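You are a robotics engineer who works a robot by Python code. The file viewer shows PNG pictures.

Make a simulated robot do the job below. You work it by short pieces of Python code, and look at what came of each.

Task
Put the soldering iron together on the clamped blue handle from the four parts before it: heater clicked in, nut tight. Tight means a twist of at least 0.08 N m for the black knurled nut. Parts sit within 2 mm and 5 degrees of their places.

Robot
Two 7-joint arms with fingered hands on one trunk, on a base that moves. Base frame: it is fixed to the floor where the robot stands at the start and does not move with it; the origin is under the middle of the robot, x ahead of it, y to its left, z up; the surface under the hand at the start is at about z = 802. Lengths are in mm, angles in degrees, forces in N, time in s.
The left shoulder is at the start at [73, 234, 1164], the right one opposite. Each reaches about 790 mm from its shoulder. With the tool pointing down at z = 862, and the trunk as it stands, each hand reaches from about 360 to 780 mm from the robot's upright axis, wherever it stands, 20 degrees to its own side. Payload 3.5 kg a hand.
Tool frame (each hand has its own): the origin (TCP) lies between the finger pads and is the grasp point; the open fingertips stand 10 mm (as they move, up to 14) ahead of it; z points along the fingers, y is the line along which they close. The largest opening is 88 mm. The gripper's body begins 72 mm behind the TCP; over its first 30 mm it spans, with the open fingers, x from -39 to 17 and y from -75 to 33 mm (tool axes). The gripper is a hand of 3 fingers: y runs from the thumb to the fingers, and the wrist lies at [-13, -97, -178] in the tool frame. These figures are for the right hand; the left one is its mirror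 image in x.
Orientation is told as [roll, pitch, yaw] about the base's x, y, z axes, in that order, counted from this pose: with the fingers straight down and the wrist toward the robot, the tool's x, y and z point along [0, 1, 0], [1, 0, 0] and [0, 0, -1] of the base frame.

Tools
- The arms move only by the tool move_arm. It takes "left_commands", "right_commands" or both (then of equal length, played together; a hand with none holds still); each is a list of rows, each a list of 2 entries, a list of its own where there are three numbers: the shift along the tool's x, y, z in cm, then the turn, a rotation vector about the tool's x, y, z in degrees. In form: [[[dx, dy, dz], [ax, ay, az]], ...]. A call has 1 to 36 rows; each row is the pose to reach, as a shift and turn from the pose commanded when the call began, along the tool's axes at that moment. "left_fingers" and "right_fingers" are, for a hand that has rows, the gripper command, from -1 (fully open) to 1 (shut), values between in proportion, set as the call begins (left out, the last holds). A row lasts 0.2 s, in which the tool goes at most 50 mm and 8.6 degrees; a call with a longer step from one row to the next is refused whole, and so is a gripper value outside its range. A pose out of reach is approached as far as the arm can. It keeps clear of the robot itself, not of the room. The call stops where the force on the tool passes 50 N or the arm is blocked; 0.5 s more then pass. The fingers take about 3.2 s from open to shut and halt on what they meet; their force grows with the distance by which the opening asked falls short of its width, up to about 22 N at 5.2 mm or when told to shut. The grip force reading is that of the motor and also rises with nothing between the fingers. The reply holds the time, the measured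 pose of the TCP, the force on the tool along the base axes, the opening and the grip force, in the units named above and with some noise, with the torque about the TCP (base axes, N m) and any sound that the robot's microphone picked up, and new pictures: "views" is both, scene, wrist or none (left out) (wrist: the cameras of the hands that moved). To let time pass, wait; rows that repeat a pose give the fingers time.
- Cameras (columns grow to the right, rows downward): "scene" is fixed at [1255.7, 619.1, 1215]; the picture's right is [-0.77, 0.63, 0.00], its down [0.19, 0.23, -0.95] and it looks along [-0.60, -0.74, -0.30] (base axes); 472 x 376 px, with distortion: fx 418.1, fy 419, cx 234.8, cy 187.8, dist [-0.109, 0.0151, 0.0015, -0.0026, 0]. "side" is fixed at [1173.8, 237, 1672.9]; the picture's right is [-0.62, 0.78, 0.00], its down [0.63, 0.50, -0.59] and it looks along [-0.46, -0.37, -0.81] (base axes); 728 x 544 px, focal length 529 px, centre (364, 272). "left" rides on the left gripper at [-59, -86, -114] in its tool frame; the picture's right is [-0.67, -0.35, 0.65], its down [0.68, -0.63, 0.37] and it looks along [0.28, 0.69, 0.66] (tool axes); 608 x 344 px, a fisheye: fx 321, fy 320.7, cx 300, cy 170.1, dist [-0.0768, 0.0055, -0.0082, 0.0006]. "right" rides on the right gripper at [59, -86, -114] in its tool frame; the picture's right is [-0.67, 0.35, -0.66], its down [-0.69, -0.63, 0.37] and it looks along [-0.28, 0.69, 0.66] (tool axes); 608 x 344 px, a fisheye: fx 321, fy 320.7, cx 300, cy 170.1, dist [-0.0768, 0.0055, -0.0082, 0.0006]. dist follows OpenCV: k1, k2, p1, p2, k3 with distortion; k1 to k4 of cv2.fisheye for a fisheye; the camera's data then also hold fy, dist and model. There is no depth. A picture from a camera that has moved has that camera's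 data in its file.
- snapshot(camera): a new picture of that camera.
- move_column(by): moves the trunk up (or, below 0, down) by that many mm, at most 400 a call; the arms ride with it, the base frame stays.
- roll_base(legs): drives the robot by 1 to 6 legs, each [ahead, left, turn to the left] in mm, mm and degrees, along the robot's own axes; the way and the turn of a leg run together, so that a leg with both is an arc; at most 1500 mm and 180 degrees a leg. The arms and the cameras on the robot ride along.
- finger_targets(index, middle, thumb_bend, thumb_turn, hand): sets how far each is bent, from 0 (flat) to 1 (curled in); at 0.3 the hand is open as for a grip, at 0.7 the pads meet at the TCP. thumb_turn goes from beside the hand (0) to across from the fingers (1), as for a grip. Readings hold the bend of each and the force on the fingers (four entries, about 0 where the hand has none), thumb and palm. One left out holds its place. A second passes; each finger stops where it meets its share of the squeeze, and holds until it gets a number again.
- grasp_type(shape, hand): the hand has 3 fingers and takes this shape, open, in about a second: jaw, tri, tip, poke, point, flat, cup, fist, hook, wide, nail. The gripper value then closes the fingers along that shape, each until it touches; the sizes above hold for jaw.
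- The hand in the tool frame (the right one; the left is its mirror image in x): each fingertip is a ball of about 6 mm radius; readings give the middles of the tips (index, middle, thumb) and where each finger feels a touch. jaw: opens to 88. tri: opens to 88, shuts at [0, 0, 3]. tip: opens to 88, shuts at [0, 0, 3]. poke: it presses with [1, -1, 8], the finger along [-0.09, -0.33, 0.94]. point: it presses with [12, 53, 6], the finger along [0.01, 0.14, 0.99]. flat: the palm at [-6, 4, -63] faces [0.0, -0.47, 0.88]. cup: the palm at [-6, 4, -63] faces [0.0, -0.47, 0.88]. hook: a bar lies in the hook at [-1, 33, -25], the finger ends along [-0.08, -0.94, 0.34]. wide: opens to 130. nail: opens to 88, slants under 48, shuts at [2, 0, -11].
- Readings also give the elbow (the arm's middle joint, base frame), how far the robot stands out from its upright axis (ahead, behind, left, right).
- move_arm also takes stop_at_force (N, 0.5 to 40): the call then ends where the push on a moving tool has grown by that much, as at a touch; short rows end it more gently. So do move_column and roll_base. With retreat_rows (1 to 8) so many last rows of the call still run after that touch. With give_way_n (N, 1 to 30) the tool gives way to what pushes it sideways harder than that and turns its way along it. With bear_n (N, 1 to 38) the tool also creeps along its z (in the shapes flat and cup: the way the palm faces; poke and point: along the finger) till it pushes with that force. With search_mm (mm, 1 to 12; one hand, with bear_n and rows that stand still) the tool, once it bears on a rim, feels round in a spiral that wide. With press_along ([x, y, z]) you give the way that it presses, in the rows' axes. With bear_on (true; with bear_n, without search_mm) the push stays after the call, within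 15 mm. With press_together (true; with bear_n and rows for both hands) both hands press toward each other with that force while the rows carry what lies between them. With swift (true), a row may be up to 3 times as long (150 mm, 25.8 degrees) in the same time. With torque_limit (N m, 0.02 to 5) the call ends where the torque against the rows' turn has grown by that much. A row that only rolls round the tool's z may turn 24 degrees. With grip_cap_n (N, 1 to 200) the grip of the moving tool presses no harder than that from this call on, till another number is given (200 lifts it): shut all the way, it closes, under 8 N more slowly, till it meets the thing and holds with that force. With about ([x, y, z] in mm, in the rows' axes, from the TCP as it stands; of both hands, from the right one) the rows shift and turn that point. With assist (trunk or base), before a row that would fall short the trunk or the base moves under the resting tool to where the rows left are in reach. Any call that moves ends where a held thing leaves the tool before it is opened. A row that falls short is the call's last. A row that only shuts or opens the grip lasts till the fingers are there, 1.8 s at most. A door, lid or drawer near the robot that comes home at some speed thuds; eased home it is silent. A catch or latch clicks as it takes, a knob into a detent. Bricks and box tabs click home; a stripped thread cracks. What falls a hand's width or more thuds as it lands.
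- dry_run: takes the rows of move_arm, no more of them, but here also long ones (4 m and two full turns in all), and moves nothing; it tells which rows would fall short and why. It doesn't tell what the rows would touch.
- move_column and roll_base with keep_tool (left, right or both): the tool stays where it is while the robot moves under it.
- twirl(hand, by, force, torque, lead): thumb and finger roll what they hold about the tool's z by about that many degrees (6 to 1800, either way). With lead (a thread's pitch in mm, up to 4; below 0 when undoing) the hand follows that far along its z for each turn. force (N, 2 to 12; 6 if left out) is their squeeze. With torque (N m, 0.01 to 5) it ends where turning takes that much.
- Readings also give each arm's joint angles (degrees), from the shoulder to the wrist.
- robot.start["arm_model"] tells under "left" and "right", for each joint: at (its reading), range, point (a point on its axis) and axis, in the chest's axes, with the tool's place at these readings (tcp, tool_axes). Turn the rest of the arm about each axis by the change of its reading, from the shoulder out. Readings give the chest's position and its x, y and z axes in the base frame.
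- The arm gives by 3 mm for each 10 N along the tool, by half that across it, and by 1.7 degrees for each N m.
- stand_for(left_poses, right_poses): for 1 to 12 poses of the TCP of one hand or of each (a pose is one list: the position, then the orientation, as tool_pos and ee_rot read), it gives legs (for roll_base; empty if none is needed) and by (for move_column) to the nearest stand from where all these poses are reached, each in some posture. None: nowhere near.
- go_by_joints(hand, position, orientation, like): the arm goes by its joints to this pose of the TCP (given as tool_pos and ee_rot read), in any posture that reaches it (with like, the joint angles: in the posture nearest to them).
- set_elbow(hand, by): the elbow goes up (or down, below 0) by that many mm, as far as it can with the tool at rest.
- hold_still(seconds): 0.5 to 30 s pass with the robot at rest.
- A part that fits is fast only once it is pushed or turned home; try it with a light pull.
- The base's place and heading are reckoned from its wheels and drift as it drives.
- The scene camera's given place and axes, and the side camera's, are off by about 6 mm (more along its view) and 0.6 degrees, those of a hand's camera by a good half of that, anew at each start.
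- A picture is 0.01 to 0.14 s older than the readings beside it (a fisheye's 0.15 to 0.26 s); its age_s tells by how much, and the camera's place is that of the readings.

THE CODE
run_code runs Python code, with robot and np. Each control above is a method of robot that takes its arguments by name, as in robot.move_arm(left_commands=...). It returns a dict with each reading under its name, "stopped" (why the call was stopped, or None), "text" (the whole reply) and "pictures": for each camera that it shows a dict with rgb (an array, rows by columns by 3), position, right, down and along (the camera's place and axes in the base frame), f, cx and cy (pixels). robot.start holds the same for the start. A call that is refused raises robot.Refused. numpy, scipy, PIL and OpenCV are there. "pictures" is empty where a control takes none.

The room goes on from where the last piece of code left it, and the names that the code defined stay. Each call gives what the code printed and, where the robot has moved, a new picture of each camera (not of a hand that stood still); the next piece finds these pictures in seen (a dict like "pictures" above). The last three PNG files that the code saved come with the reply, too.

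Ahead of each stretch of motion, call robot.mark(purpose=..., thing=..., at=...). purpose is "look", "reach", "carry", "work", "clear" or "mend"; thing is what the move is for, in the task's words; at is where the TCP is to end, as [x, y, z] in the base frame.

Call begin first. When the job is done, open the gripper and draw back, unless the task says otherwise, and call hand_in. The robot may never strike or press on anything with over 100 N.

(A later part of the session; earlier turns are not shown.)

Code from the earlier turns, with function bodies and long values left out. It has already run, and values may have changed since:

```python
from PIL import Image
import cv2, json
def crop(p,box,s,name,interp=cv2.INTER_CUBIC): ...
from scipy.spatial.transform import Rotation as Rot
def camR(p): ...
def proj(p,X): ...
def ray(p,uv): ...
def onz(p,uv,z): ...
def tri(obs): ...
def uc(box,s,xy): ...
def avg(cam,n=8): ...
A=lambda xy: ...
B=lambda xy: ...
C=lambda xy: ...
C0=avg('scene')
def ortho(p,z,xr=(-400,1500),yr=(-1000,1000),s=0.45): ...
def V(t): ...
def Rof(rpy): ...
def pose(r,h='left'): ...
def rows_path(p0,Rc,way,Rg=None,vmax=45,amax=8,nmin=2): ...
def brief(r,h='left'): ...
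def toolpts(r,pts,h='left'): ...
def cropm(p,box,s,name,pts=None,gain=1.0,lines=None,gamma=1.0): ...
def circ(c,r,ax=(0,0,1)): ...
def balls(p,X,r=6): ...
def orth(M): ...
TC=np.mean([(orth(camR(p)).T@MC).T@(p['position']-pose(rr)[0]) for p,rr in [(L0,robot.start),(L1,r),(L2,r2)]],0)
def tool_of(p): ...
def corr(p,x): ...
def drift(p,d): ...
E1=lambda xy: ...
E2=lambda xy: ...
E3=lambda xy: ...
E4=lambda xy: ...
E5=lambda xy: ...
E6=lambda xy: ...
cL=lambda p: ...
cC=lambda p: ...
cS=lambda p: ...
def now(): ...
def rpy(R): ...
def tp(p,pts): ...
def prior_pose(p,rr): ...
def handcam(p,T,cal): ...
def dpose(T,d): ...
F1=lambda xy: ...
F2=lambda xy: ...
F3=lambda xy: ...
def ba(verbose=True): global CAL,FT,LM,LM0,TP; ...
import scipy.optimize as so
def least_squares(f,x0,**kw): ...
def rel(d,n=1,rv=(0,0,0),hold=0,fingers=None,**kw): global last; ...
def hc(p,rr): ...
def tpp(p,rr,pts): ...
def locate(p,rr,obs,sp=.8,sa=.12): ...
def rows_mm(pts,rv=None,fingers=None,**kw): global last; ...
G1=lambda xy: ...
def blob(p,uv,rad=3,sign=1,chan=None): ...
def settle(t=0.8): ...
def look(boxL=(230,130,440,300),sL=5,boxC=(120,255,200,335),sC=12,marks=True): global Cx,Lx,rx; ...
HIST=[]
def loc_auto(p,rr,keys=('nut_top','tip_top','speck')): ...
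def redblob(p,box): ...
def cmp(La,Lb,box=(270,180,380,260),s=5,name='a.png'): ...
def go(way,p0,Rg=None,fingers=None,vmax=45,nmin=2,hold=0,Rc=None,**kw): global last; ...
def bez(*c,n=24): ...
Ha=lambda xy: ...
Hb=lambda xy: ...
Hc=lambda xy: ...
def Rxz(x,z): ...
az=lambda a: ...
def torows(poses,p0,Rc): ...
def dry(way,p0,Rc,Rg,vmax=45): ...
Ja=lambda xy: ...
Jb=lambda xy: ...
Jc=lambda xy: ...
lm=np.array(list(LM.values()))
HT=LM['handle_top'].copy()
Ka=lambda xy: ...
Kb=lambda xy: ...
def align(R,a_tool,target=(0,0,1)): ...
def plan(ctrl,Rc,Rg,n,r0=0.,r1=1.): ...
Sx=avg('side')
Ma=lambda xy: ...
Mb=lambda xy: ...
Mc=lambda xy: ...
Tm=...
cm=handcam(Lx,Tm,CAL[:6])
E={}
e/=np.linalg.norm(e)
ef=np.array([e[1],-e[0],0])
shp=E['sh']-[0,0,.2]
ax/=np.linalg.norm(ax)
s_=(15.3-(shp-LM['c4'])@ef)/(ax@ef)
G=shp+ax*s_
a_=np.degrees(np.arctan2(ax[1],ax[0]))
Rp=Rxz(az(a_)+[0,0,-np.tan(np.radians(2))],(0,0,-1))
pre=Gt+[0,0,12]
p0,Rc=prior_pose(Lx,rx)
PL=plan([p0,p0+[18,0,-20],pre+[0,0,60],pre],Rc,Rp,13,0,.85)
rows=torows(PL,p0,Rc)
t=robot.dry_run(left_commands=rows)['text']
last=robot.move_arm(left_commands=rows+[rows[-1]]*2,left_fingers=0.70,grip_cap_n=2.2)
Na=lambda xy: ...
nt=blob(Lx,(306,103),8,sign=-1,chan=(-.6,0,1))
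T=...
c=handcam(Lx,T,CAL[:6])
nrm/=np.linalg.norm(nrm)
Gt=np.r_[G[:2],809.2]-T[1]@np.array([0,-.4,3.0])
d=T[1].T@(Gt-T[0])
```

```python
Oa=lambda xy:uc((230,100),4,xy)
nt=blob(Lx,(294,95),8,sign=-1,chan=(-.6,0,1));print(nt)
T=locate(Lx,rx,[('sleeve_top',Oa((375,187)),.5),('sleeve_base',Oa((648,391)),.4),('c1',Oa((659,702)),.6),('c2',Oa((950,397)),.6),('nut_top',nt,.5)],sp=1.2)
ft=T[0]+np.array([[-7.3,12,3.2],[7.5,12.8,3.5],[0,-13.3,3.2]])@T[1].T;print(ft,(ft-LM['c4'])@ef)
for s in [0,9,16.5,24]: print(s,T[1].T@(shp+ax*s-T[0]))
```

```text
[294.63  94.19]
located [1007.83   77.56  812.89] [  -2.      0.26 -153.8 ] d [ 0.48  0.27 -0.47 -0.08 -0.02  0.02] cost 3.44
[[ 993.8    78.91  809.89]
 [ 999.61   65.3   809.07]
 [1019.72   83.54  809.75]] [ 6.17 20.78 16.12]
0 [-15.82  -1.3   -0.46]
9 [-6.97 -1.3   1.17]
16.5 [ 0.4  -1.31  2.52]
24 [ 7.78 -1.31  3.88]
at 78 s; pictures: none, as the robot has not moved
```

```python
robot.mark(purpose='mend',thing='heater',at=[1008.9,77.4,812.1])
rel([.6,-.9,.9],n=1)
rel([0,0,0],n=1,hold=5,fingers=1,grip_cap_n=2.2)
look(boxL=(255,160,385,270),sL=8,boxC=(105,285,185,360),sC=12)
```

```text
t 79.0 stopped None | tool_pos=[1009.6, 76.9, 812.3] ee_rot=[-2.0, 0.1, -153.8] ft_force=[0.8, -0.9, 0.7] torque=[-0.04, -0.01, -0.02] width=12.9 gripper_force=0.2 bend=[0.63, 0.64, 0.64, 1.0] finger forces=[0.1, 0.7, 0.1, 0.0, 0.1, 0.0] fingertips=[[-7.4, 12.7, 3.8], [7.0, 13.6, 3.0], [-0.1, -13.9, 3.6]]
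   > left_touch: [-, [10.3, 11.2, 9.8], -]
   > left joints allow a turn about the tool's z of: [180.0, -160.0]
t 80.9 stopped None | tool_pos=[1009.4, 76.9, 812.5] ee_rot=[-2.0, 0.1, -153.8] ft_force=[-1.6, 0.0, 1.4] torque=[-0.01, 0.01, -0.05] width=0.2 gripper_force=2.1 bend=[0.7, 0.69, 0.7, 1.0] finger forces=[1.2, 2.7, 0.0, 0.0, 2.3, 0.0] fingertips=[[-7.7, 5.4, 4.3], [7.1, 6.0, 4.3], [-0.1, -8.2, 3.0]]
   > left_mean force: [-0.52, -0.59, 1.56]
   > left_touch: [[-6.9, 1.7, 1.4], [9.5, 2.6, 7.5], [-0.4, -3.1, 2.9]]
   > left joints allow a turn about the tool's z of: [180.0, -160.0]
at 81 s; pictures: scene, left, side, a.png, b.png
```

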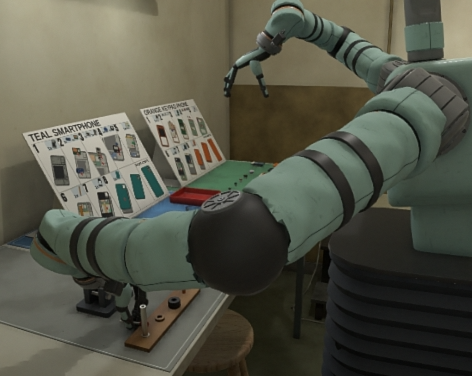

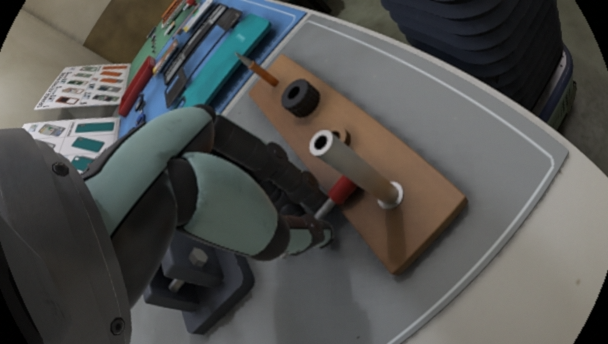

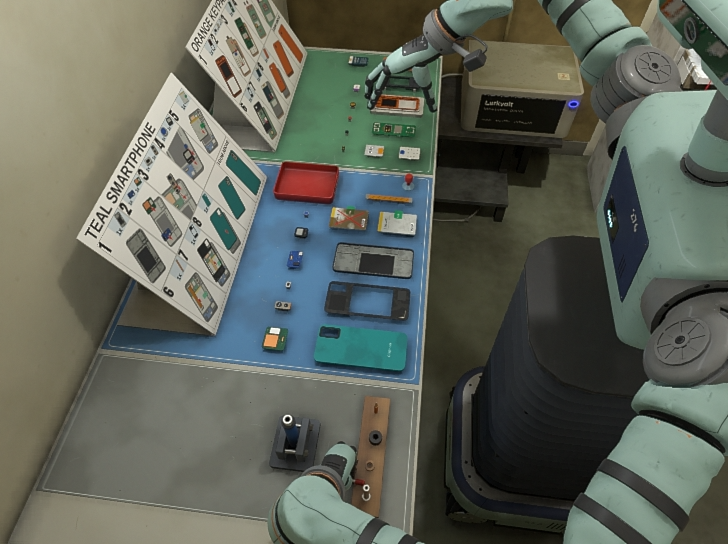

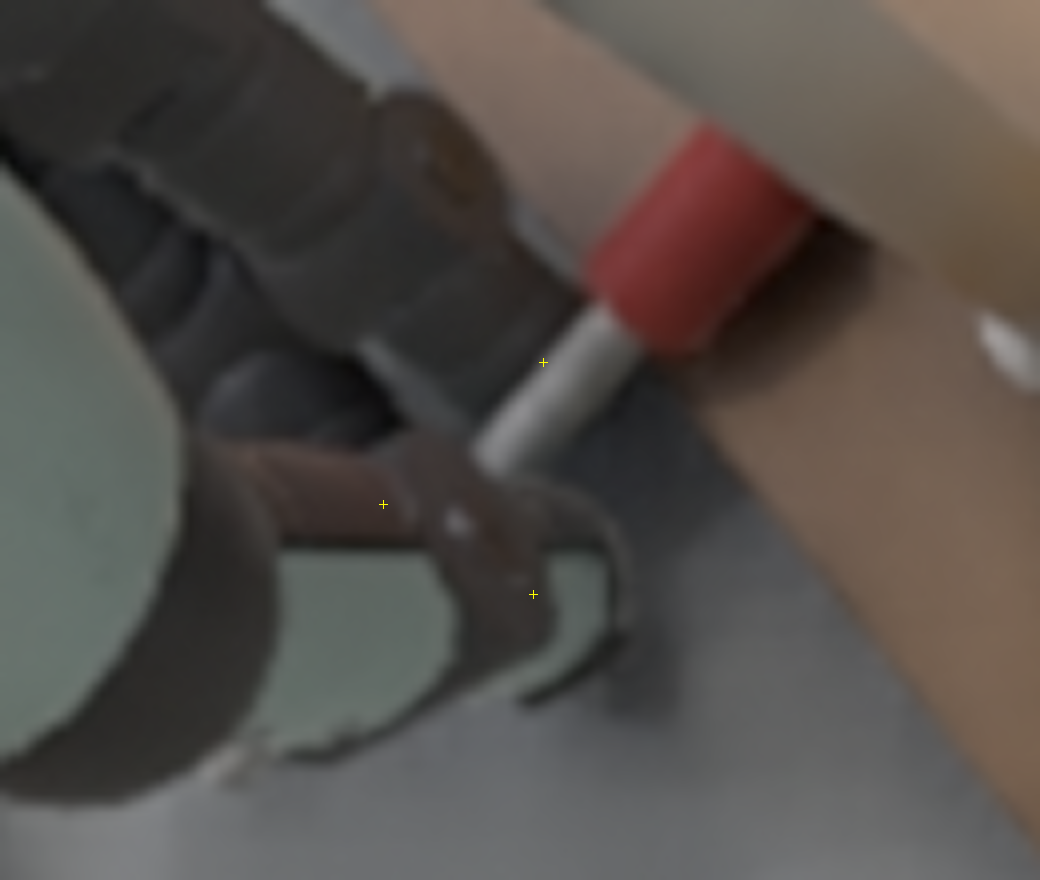

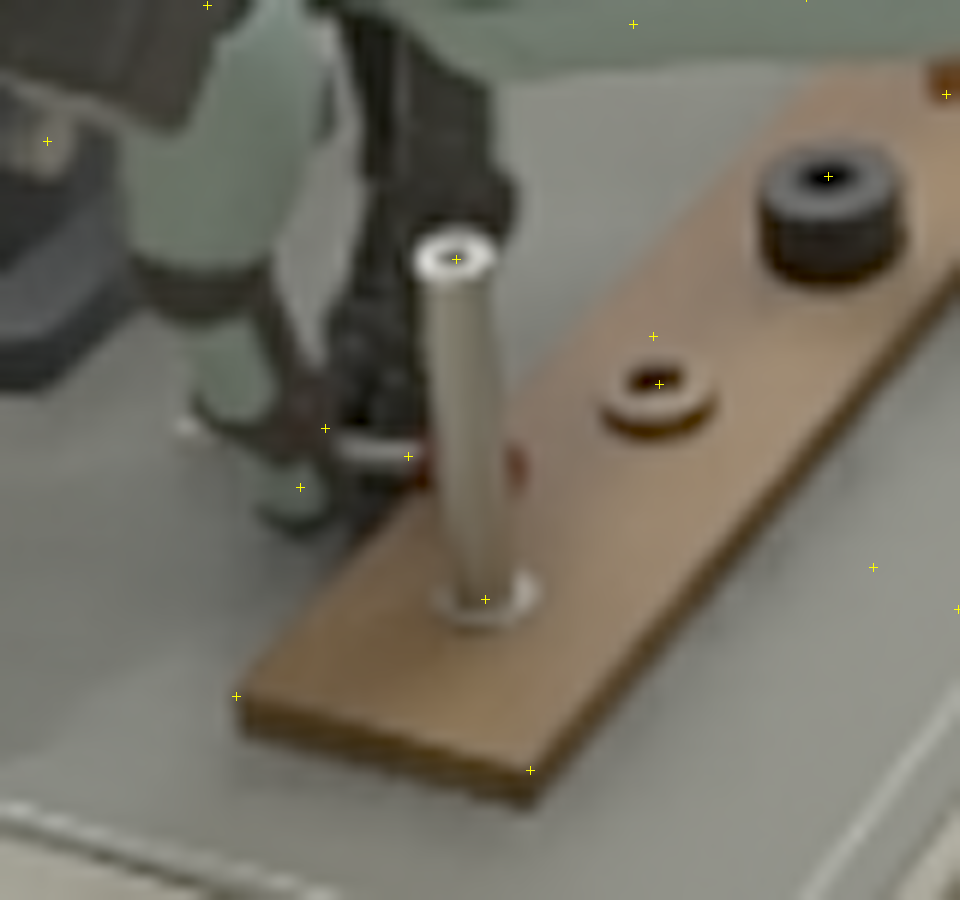

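```python
La=Lx
robot.mark(purpose='mend',thing='heater',at=[1009,77,818.3])
rel([0,0,-6],n=3,hold=4)
look(boxL=(255,160,385,270),sL=8,boxC=(105,285,185,360),sC=12)
Sx=avg('side');cropm(cS(Sx),(315,445,395,515),13,'c.png',None,gamma=.7);None
```

```text
t 82.4 stopped None | tool_pos=[1008.9, 78.2, 817.9] ee_rot=[-2.1, 0.2, -153.8] ft_force=[-0.6, 0.4, 0.8] torque=[-0.04, 0.01, 0.03] width=0.2 gripper_force=2.0 bend=[0.7, 0.69, 0.7, 1.0] finger forces=[1.3, 1.1, 0.1, 0.0, 2.2, 0.0] fingertips=[[-7.7, 5.4, 4.3], [7.1, 6.0, 4.3], [-0.1, -8.2, 3.0]]
   > left_mean force: [0.01, -0.07, 0.25]
   > left_touch: [[-7.6, 1.1, 1.0], [7.0, 0.9, 3.8], [0.2, -3.2, 2.2]]
   > left joints allow a turn about the tool's z of: [180.0, -160.0]
at 82 s; pictures: scene, left, side, a.png, b.png, c.png
```

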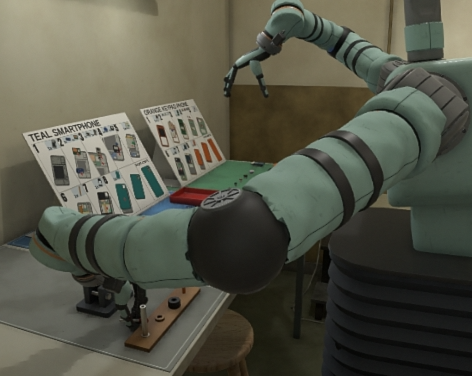

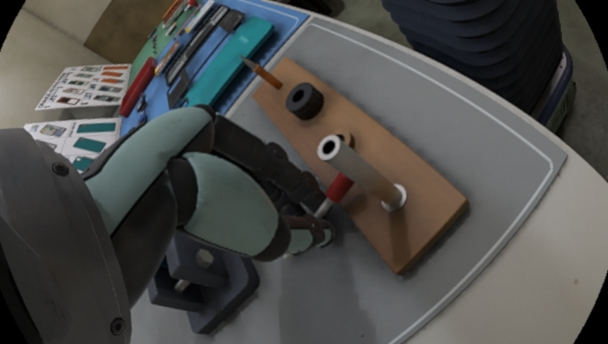

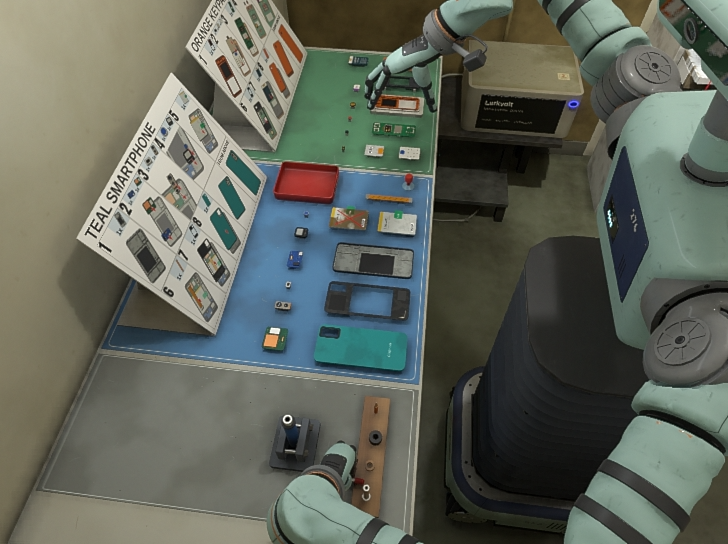

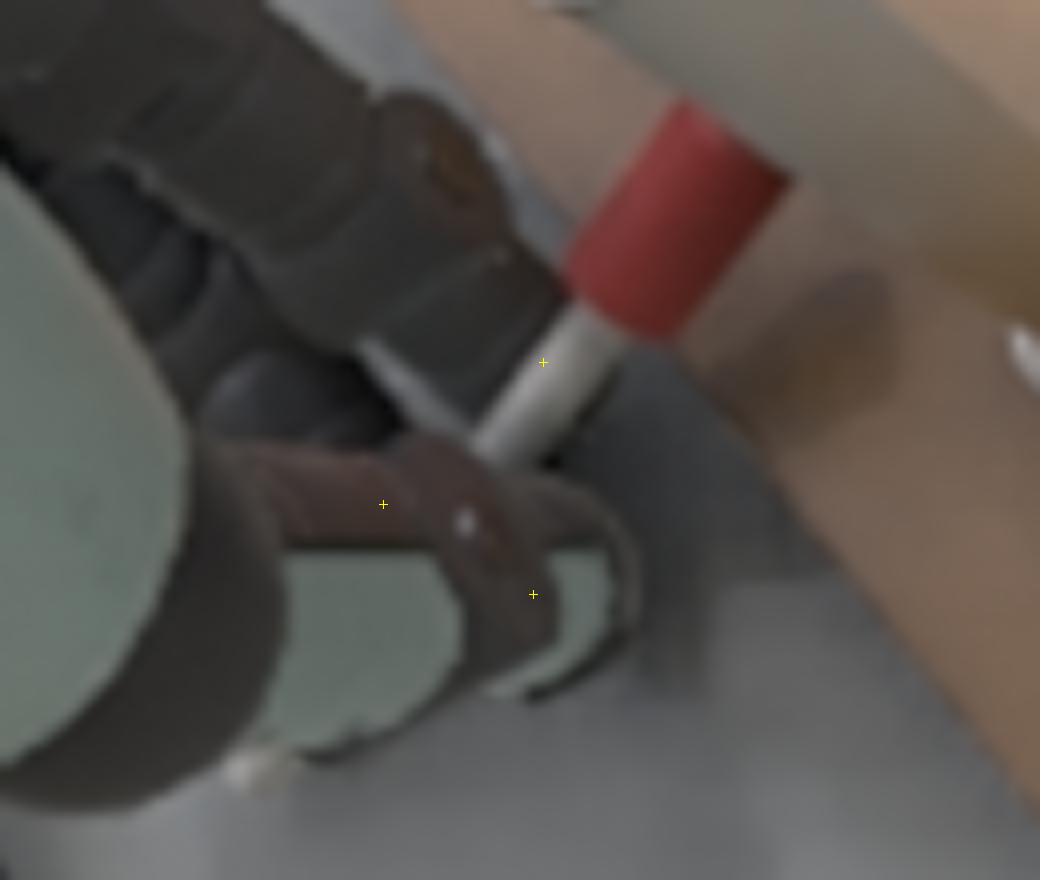

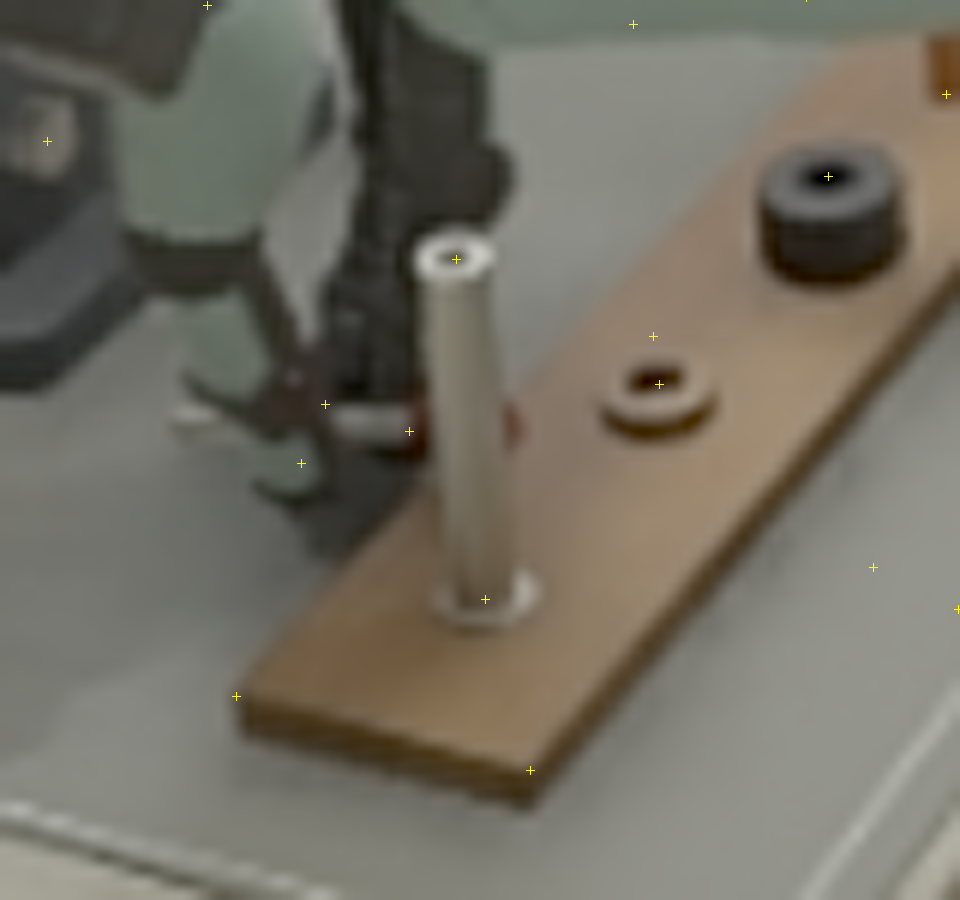

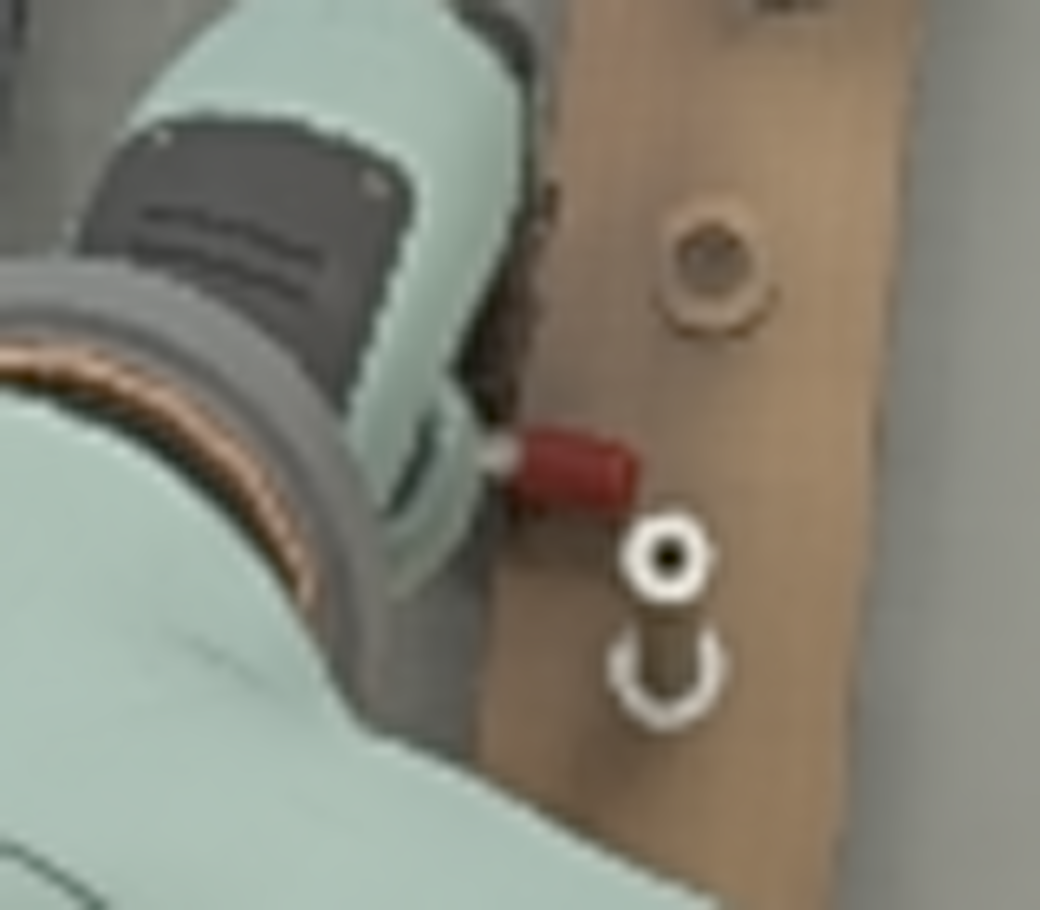

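```python
Pa=lambda xy:uc((255,160),8,xy);Pb=lambda xy:uc((105,285),12,xy)
nt=blob(Lx,(297,96),8,sign=-1,chan=(-.6,0,1));st=blob(Lx,(329,147),8,sign=-1);print(nt,st)
T=locate(Lx,rx,[('sleeve_top',st,.5),('nut_top',nt,.5)],sp=1.)
c=handcam(Lx,T,CAL[:6]);Hh={}
for k,obs in {'top':[(c,Pa((250,775)),.8),(cC(Cx),Pb((177,416)),.4)],'sh':[(c,Pa((622,298)),.5),(cS(Sx),Mc((513,461)),.4)],'bot':[(c,Pa((748,126)),1.),(cS(Sx),Mc((633,478)),.4),(cC(Cx),Pb((519,425)),.5)]}.items():
    s=so.least_squares(lambda X:np.concatenate([(proj(p,X)-uv)/w for p,uv,w in obs]),tri([o[:2] for o in obs])[0]);Hh[k]=T[1].T@(s.x-T[0]);print(k,Hh[k],s.fun)
h_bot=Hh['bot'];h_ax=Hh['top']-h_bot;print(np.linalg.norm(h_ax));h_ax/=np.linalg.norm(h_ax);print(h_ax)
for x in [-7.5,0,7.2]: print(h_bot+h_ax*(x-h_bot[0])/h_ax[0])
Ri=align(Rxz((0,0,1),az(20)),h_ax)
goal=HT+[0,0,10]-Ri@h_bot;print(goal,rpy(Ri))
p0,Rc=T
PL=plan([p0,p0+[2,-4,70],p0+[5,-25,160],goal+[0,15,45],goal],Rc,Ri,30,.12,.97)
for p,R in PL[::2]+[(goal-[0,0,22],Ri)]: print(p,'cam',p+R@TC,'wrist',p+R@np.array([13,-97,-178]),'plug',p+R@h_bot,'sleeve',R.T@(LM['sleeve_top']-p))
rows=torows(PL,p0,Rc)
print(max(np.linalg.norm(np.diff([rw[1] for rw in rows],axis=0),axis=1)))
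print(robot.dry_run(left_commands=rows+torows([(goal-[0,0,22],Ri)],p0,Rc))['text'])
```

```text
[297.81  95.54] [328.3  146.87]
located [1009.43   78.07  816.36] [  -2.05    0.17 -153.75] d [ 0.56  0.24 -0.32 -0.02  0.03 -0.01] cost 0.37
top [25.97 -2.33  5.58] [-0.    0.01  0.02 -0.  ]
sh [-16.85  -0.96  -2.86] [-0.33  0.66  1.92 -0.38]
bot [-30.48  -0.88  -6.5 ] [ 0.31 -0.99  0.05 -0.61 -2.06  0.85]
57.74779598669138
[ 0.98 -0.03  0.21]
[-7.5  -1.47 -1.58]
[ 0.   -1.66  0.02]
[ 7.2  -1.85  1.56]
[1017.62  -23.36  957.55] [102.07   1.43 -69.85]
[1009.51   77.9   819.09] cam [1062.07  164.92  935.73] wrist [1104.6   103.24  996.79] plug [996.91 105.39 826.67] sleeve [-39.98 -18.15 -41.95]
[1009.75   77.29  827.38] cam [1062.31  164.3   944.02] wrist [1104.84  102.62 1005.08] plug [997.15 104.78 834.96] sleeve [-40.34 -18.19 -33.64]
[1010.1    76.14  838.97] cam [1053.13  167.28  956.36] wrist [1093.95  108.31 1021.16] plug [996.24 103.36 845.18] sleeve [-39.45 -20.6  -23.06]
[1010.54   74.22  853.25] cam [1035.5   172.24  970.34] wrist [1072.34  118.39 1041.65] plug [994.59 100.77 856.75] sleeve [-39.32 -23.7  -10.53]
[1011.07   71.28  869.63] cam [1013.55  176.2   983.31] wrist [1044.21  128.62 1061.66] plug [993.02  96.7  869.55] sleeve [-42.34 -25.76   3.28]
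[1011.69   67.07  887.43] cam [988.71 177.59 993.23] wrist [1010.71  136.99 1078.14] plug [991.94  90.79 883.06] sleeve [-49.81 -26.71  16.68]
[1012.39   61.34  905.96] cam [962.92 174.97 998.59] wrist [ 973.84  141.48 1088.59] plug [991.71  82.8  896.81] sleeve [-62.25 -27.42  27.61]
[1013.16   53.88  924.47] cam [938.39 167.24 998.61] wrist [ 936.31  140.36 1091.43] plug [992.59  72.59 910.37] sleeve [-78.96 -29.59  34.24]
[1013.99   44.49  942.06] cam [917.27 153.86 993.3 ] wrist [ 901.08  132.51 1086.17] plug [994.67  60.13 923.24] sleeve [-98.  -35.3  35.6]
[1014.86   33.06  957.71] cam [901.24 134.93 983.25] wrist [ 870.84  117.6  1073.34] plug [997.86  45.52 934.73] sleeve [-116.41  -46.32   32.11]
[1015.76   19.54  969.95] cam [891.11 111.21 969.04] wrist [ 847.45   96.22 1053.96] plug [1001.9    28.95  943.66] sleeve [-130.68  -63.48   25.63]
[1016.61    4.42  976.54] cam [886.72  84.36 950.51] wrist [ 831.57   70.1  1028.6 ] plug [1006.35   11.12  947.88] sleeve [-137.03  -85.87   19.1 ]
[1017.25   -9.65  974.87] cam [886.88  58.38 926.76] wrist [822.52  43.59 997.34] plug [1010.66   -5.18  944.73] sleeve [-132.23 -108.99   15.63]
[1017.55  -18.42  967.39] cam [889.81  38.81 901.47] wrist [818.65  22.75 964.88] plug [1014.26  -15.65  936.51] sleeve [-119.68 -125.55   16.17]
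[1017.62  -22.42  960.12] cam [893.7   26.25 881.28] wrist [818.02   8.71 938.79] plug [1016.96  -20.8   928.99] sleeve [-107.55 -134.47   18.72]
[1017.62  -23.36  935.55] cam [893.89  24.95 856.2 ] wrist [818.04   7.34 913.46] plug [1017.07  -21.8   904.42] sleeve [ -83.4  -136.15   24.2 ]
6.106871728856838
every row is in reach
left fingertips at the last pose, as now bent (base frame): [[1024.0, -27.0, 930.0], [1022.0, -29.0, 944.0], [1017.0, -15.0, 938.0]]
at 82 s; pictures: scene, side
```

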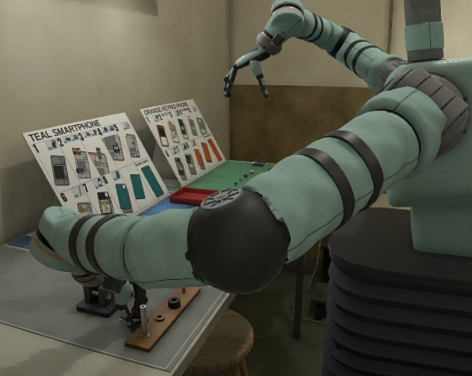

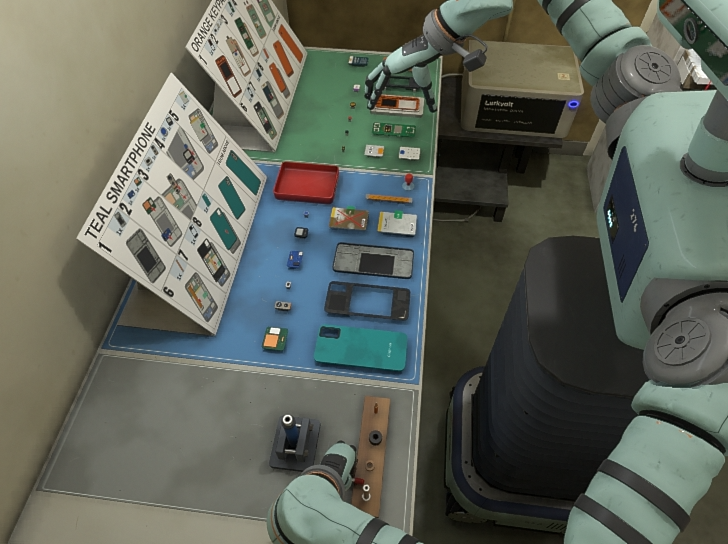

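```python
h_ax=np.array([.972,-.005,.23]);h_ax/=np.linalg.norm(h_ax);h_bot=np.array([-30,-.6,-5.7])
Ri=align(Rxz((0,0,1),az(35)),h_ax)
goal=HT+[0,0,10]-Ri@h_bot;print(goal,rpy(Ri))
p0=T[0]+[0,0,.8]
PL=plan([p0,p0+[2,-4,70],p0+[5,-25,160],goal+[0,15,45],goal],Rc,Ri,33,.12,.97)
rows=torows(PL,p0,Rc)
print(min(np.linalg.norm(p+R@TC-LM['tip_top']) for p,R in PL+[(goal-[0,0,22],Ri)]))
t=robot.dry_run(left_commands=rows+torows([(goal-[0,0,22],Ri)],p0,Rc))['text'];print(t);assert t.startswith('every')
La=Lx
robot.mark(purpose='carry',thing='heater',at=goal.tolist())
last=robot.move_arm(left_commands=rows+[rows[-1]]*2);brief(last);print(last['left_joint angles'],last['left_elbow'])
look(boxL=(270,110,420,280),sL=6,boxC=(70,195,140,275),sC=12,marks=False)
Sx=avg('side');cropm(cS(Sx),(255,380,325,450),12,'c.png',None,gamma=.7);None
```

```text
[1016.39  -23.19  956.92] [103.31   0.29 -54.97]
57.15472966989102
every row is in reach
left fingertips at the last pose, as now bent (base frame): [[1024.0, -25.0, 929.0], [1021.0, -27.0, 943.0], [1014.0, -16.0, 936.0]]
t 90.1 stopped None | tool_pos=[1015.2, -23.4, 957.5] ee_rot=[103.2, 0.5, -55.1] ft_force=[0.2, -0.4, 0.4] torque=[0.01, -0.02, -0.03] width=0.2 gripper_force=1.7 bend=[0.7, 0.69, 0.7, 1.0] finger forces=[1.1, 1.0, 0.0, 0.0, 2.3, 0.0] fingertips=[[-7.7, 5.4, 4.3], [7.1, 6.0, 4.3], [-0.1, -8.2, 3.0]]
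   > left_mean force: [-0.05, 0.16, 0.03]
   > left_touch: [[-6.7, 1.0, 0.8], [7.1, 0.8, 3.5], [-0.3, -3.2, 2.3]]
   > left joints allow a turn about the tool's z of: [110.0, -80.0]
[54.8, 28.9, -60.8, 83.4, 21.4, -154.6, 58.7] [925.8, 220.3, 976.9]
at 90 s; pictures: scene, left, side, a.png, b.png, c.png
```

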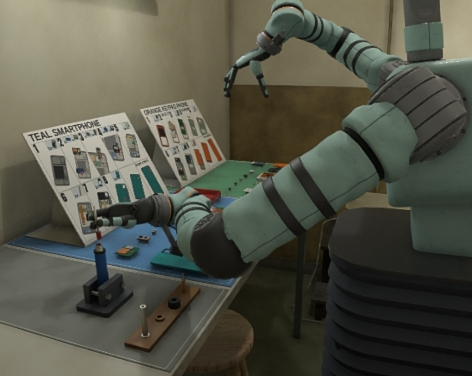

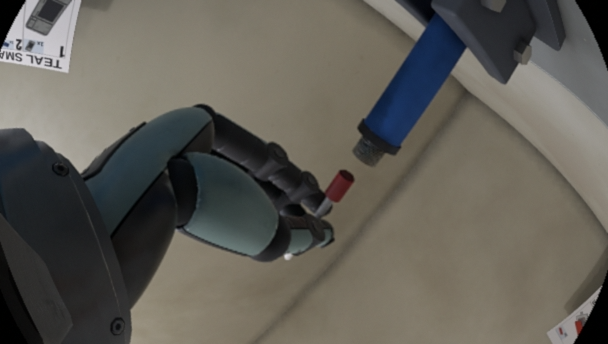

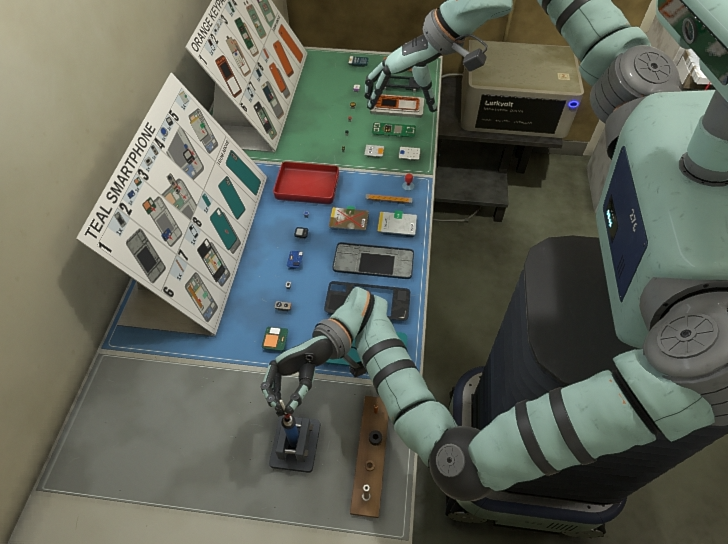

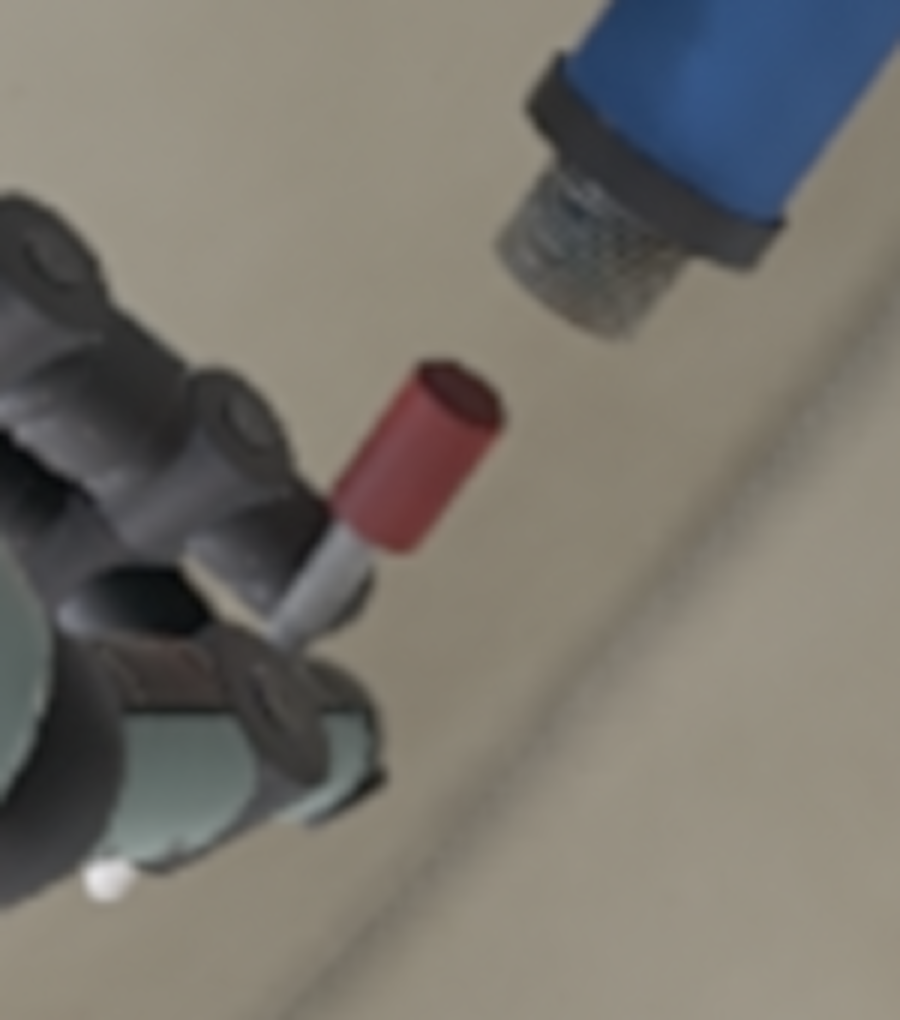

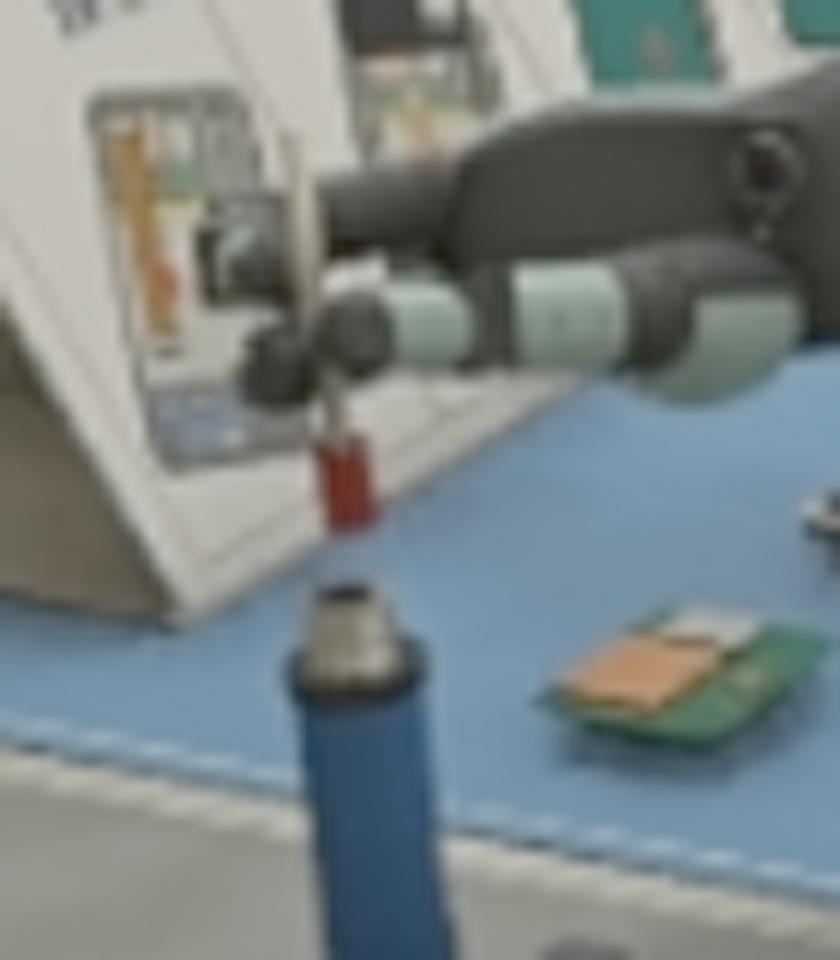

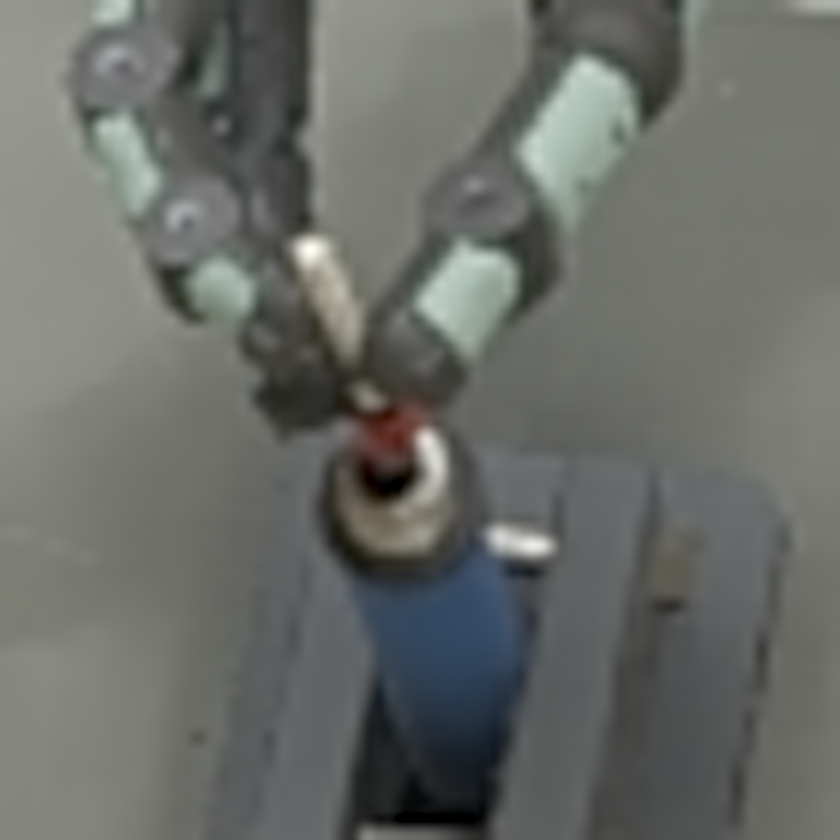

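```python
def rect(p,c0,w=(-20,20),h=(-35,80),s=8):
    """picture projected on the upright plane through c0 that faces the camera"""
    v=np.r_[(c0-p['position'])[:2],0];v/=np.linalg.norm(v);rt=np.array([v[1],-v[0],0])
    xs=np.arange(w[0],w[1],1/s);zs=np.arange(h[1],h[0],-1/s);X,Z=np.meshgrid(xs,zs)
    uv=proj(p,c0+X.ravel()[:,None]*rt+Z.ravel()[:,None]*np.array([0,0,1.]))
    im=cv2.remap(p['rgb'].astype(np.float32),uv[:,0].reshape(X.shape).astype(np.float32),uv[:,1].reshape(X.shape).astype(np.float32),cv2.INTER_CUBIC)
    return dict(im=im,xs=xs,zs=zs,rt=rt,v=v,s=s)
def showrect(rs,name,gamma=.65):
    out=[]
    for r_ in rs:
        im=np.ascontiguousarray((255*(np.clip(r_['im'],0,255)/255)**gamma).astype(np.uint8));i0=int(np.argmin(abs(r_['xs'])))
        im[::6,i0]=(0,255,0);im[1::6,i0]=(0,255,0)
        for z in range(-100,130,10):
            if r_['zs'][-1]<z<r_['zs'][0]:
                j=int(np.argmin(abs(r_['zs']-z)));im[j,:14]=(255,255,0);im[j,i0-4:i0+5]=(0,255,0);cv2.putText(im,str(z),(15,j+4),0,.4,(255,255,0))
        out+=[im,np.zeros((im.shape[0],6,3),np.uint8)]
    Image.fromarray(np.hstack(out)).save(name)
def edges(r_,z0,z1,wd,x0=0,tol=3,chan=None):
    """middle and width from the strongest left and right edge of a band of rows"""
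    m=(r_['zs']>=z0)&(r_['zs']<=z1);pr=r_['im'][m].mean(0);xs=r_['xs']
    g=np.gradient(cv2.GaussianBlur(pr[None],(0,0),1.5)[0],axis=0);g=np.linalg.norm(g,axis=1) if chan is None else abs(g@np.array(chan,float))
    e=[]
    for sg in(-1,1):
        k=np.where(abs(xs-(x0+sg*wd/2))<min(tol,wd/2.2))[0];i=k[np.argmax(g[k])]
        a=i;b=i
        while a>0 and g[a-1]>.6*g[i] and g[a-1]<=g[a]*1.02:a-=1
        while b<len(g)-1 and g[b+1]>.6*g[i] and g[b+1]<=g[b]*1.02:b+=1
        ww=g[a:b+1]-.6*g[i];e.append((ww*xs[a:b+1]).sum()/ww.sum())
    return round(float(np.mean(e)),2),round(float(e[1]-e[0]),2)
Cx=avg('scene',16)
rL=rect(hc(Lx,rx),HT);rC=rect(cC(Cx),HT);rS=rect(cS(Sx),HT);rC0=rect(cC(C0),HT)
showrect([rL,rC,rS],'a.png')
for nm,r_ in [('L',rL),('C',rC),('C0',rC0)]:
    print(nm,r_['rt'],'blue',edges(r_,-34,-24,21),'neck',edges(r_,-7,-2,13.5),'plug',edges(r_,12,16,8),edges(r_,16,20,8),'rod',edges(r_,26,30,3.8))
```

```text
L [-0.12 -0.99  0.  ] blue (-0.55, 18.72) neck (-0.52, 12.41) plug (0.89, 8.23) (0.83, 8.3) rod (0.13, 5.29)
C [-0.95  0.32  0.  ] blue (0.4, 18.52) neck (0.36, 13.34) plug (1.84, 7.27) (1.61, 7.84) rod (1.31, 3.35)
C0 [-0.95  0.32  0.  ] blue (0.39, 18.48) neck (-0.46, 11.43) plug (2.46, 7.58) (2.19, 6.53) rod (0.11, 3.45)
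at 90 s; pictures: a.png
```

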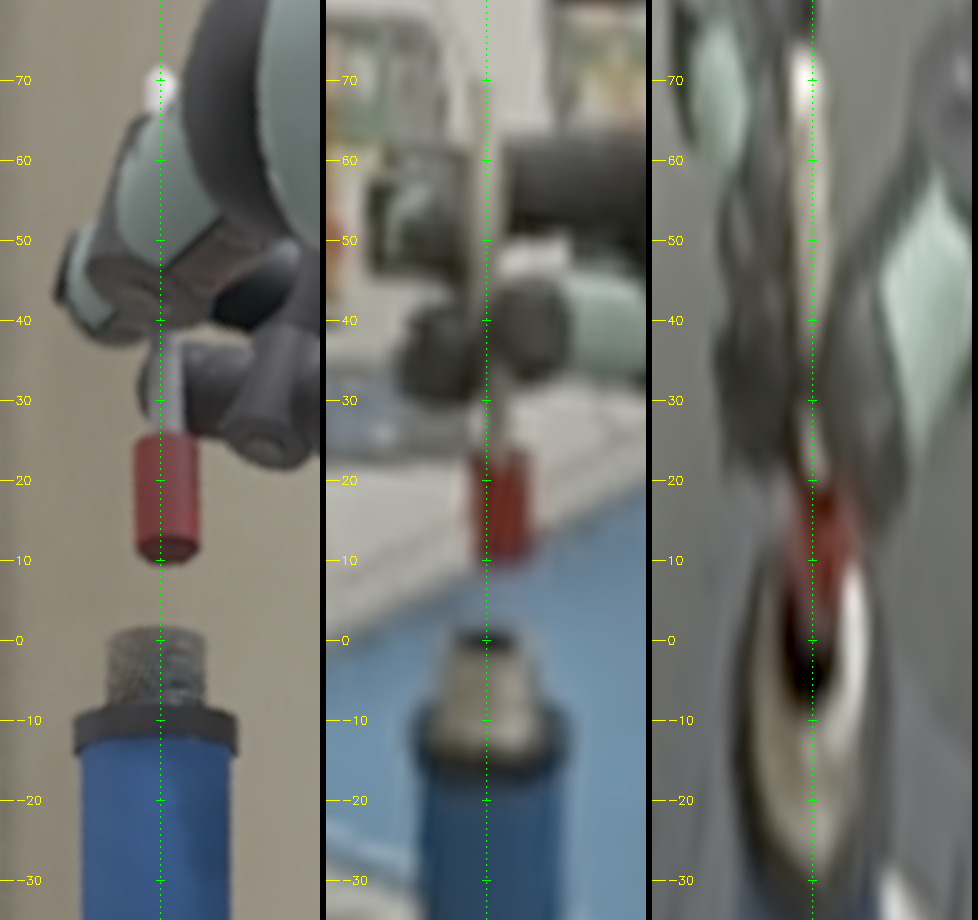

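```python
def solve2(rA,rB,a,b): return np.r_[np.linalg.solve(np.array([rA['rt'][:2],rB['rt'][:2]]),[a,b]),0]
def wmove(shift,pivot=None,rotv=(0,0,0),n=3,hold=2,lat_first=True,**kw):
    """shift and turn (rad) in base axes about a base-frame pivot"""
    p,R=pose(last);pivot=p if pivot is None else np.array(pivot,float);shift=np.array(shift,float);ps=[]
    for f in np.arange(1,n+1)/n:
        g=min(1,f*n/max(1,n-1)) if lat_first else f
        Q=Rot.from_rotvec(np.array(rotv,float)*g).as_matrix();ps.append((pivot+shift*[g,g,f]+Q@(p-pivot),Q@R))
    rows=torows(ps,p,R);rows+=[rows[-1]]*hold
    globals()['last']=robot.move_arm(left_commands=rows,**kw);brief(last);return last
off=solve2(rL,rC,1.45,1.5);sl=solve2(rL,rC,-.72/55,-2.45/53);print(off,sl)
rv=np.cross(sl+[0,0,1],[0,0,1])
robot.mark(purpose='carry',thing='heater',at=(goal-off-[0,0,8]).tolist())
wmove(-off-[0,0,8],pivot=pose(last)[0]+Ri@h_bot,rotv=rv,n=3,hold=3)
def view2(c0,h=(-35,80),w=(-20,20),side=False,s=8):
    global Lx,Cx,Sx,rx,rL,rC,rS
    Lx=avg('left');Cx=avg('scene',16);rx=last;HIST.append((Lx,Cx,rx))
    rL=rect(hc(Lx,rx),c0,w,h,s);rC=rect(cC(Cx),c0,w,h,s);o=[rL,rC]
    if side: Sx=avg('side');rS=rect(cS(Sx),c0,w,h,s);o.append(rS)
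    showrect(o,'a.png')
view2(HT)
for nm,r_ in [('L',rL),('C',rC)]:
    print(nm,'blue',edges(r_,-34,-24,18.6),'neck',edges(r_,-7,-2,12.4),'plug',edges(r_,5,9,8,chan=(1,-1,0)),edges(r_,9,13,8,chan=(1,-1,0)),edges(r_,5,13,8))
```

```text
[-2.   -1.23  0.  ] [0.05 0.01 0.  ]
t 91.4 stopped None | tool_pos=[1016.0, -22.4, 949.9] ee_rot=[106.0, -0.9, -55.1] ft_force=[0.0, -0.3, 0.6] torque=[-0.01, 0.02, -0.01] width=0.2 gripper_force=2.3 bend=[0.7, 0.69, 0.7, 1.0] finger forces=[1.1, 1.0, 0.1, 0.0, 2.2, 0.0] fingertips=[[-7.7, 5.4, 4.3], [7.1, 6.0, 4.3], [-0.1, -8.2, 3.0]]
   > left_mean force: [-0.27, 0.18, -0.16]
   > left_touch: [[-6.7, 0.6, 0.8], [7.2, 1.0, 4.5], [0.3, -1.7, 2.6]]
   > left joints allow a turn about the tool's z of: [110.0, -70.0]
L blue (0.65, 18.88) neck (0.6, 12.76) plug (-0.71, 8.32) (-0.7, 8.14) (-0.68, 8.2)
C blue (0.4, 18.5) neck (0.3, 13.23) plug (1.0, 8.3) (0.71, 7.01) (0.55, 8.05)
at 91 s; pictures: scene, left, side, a.png
```

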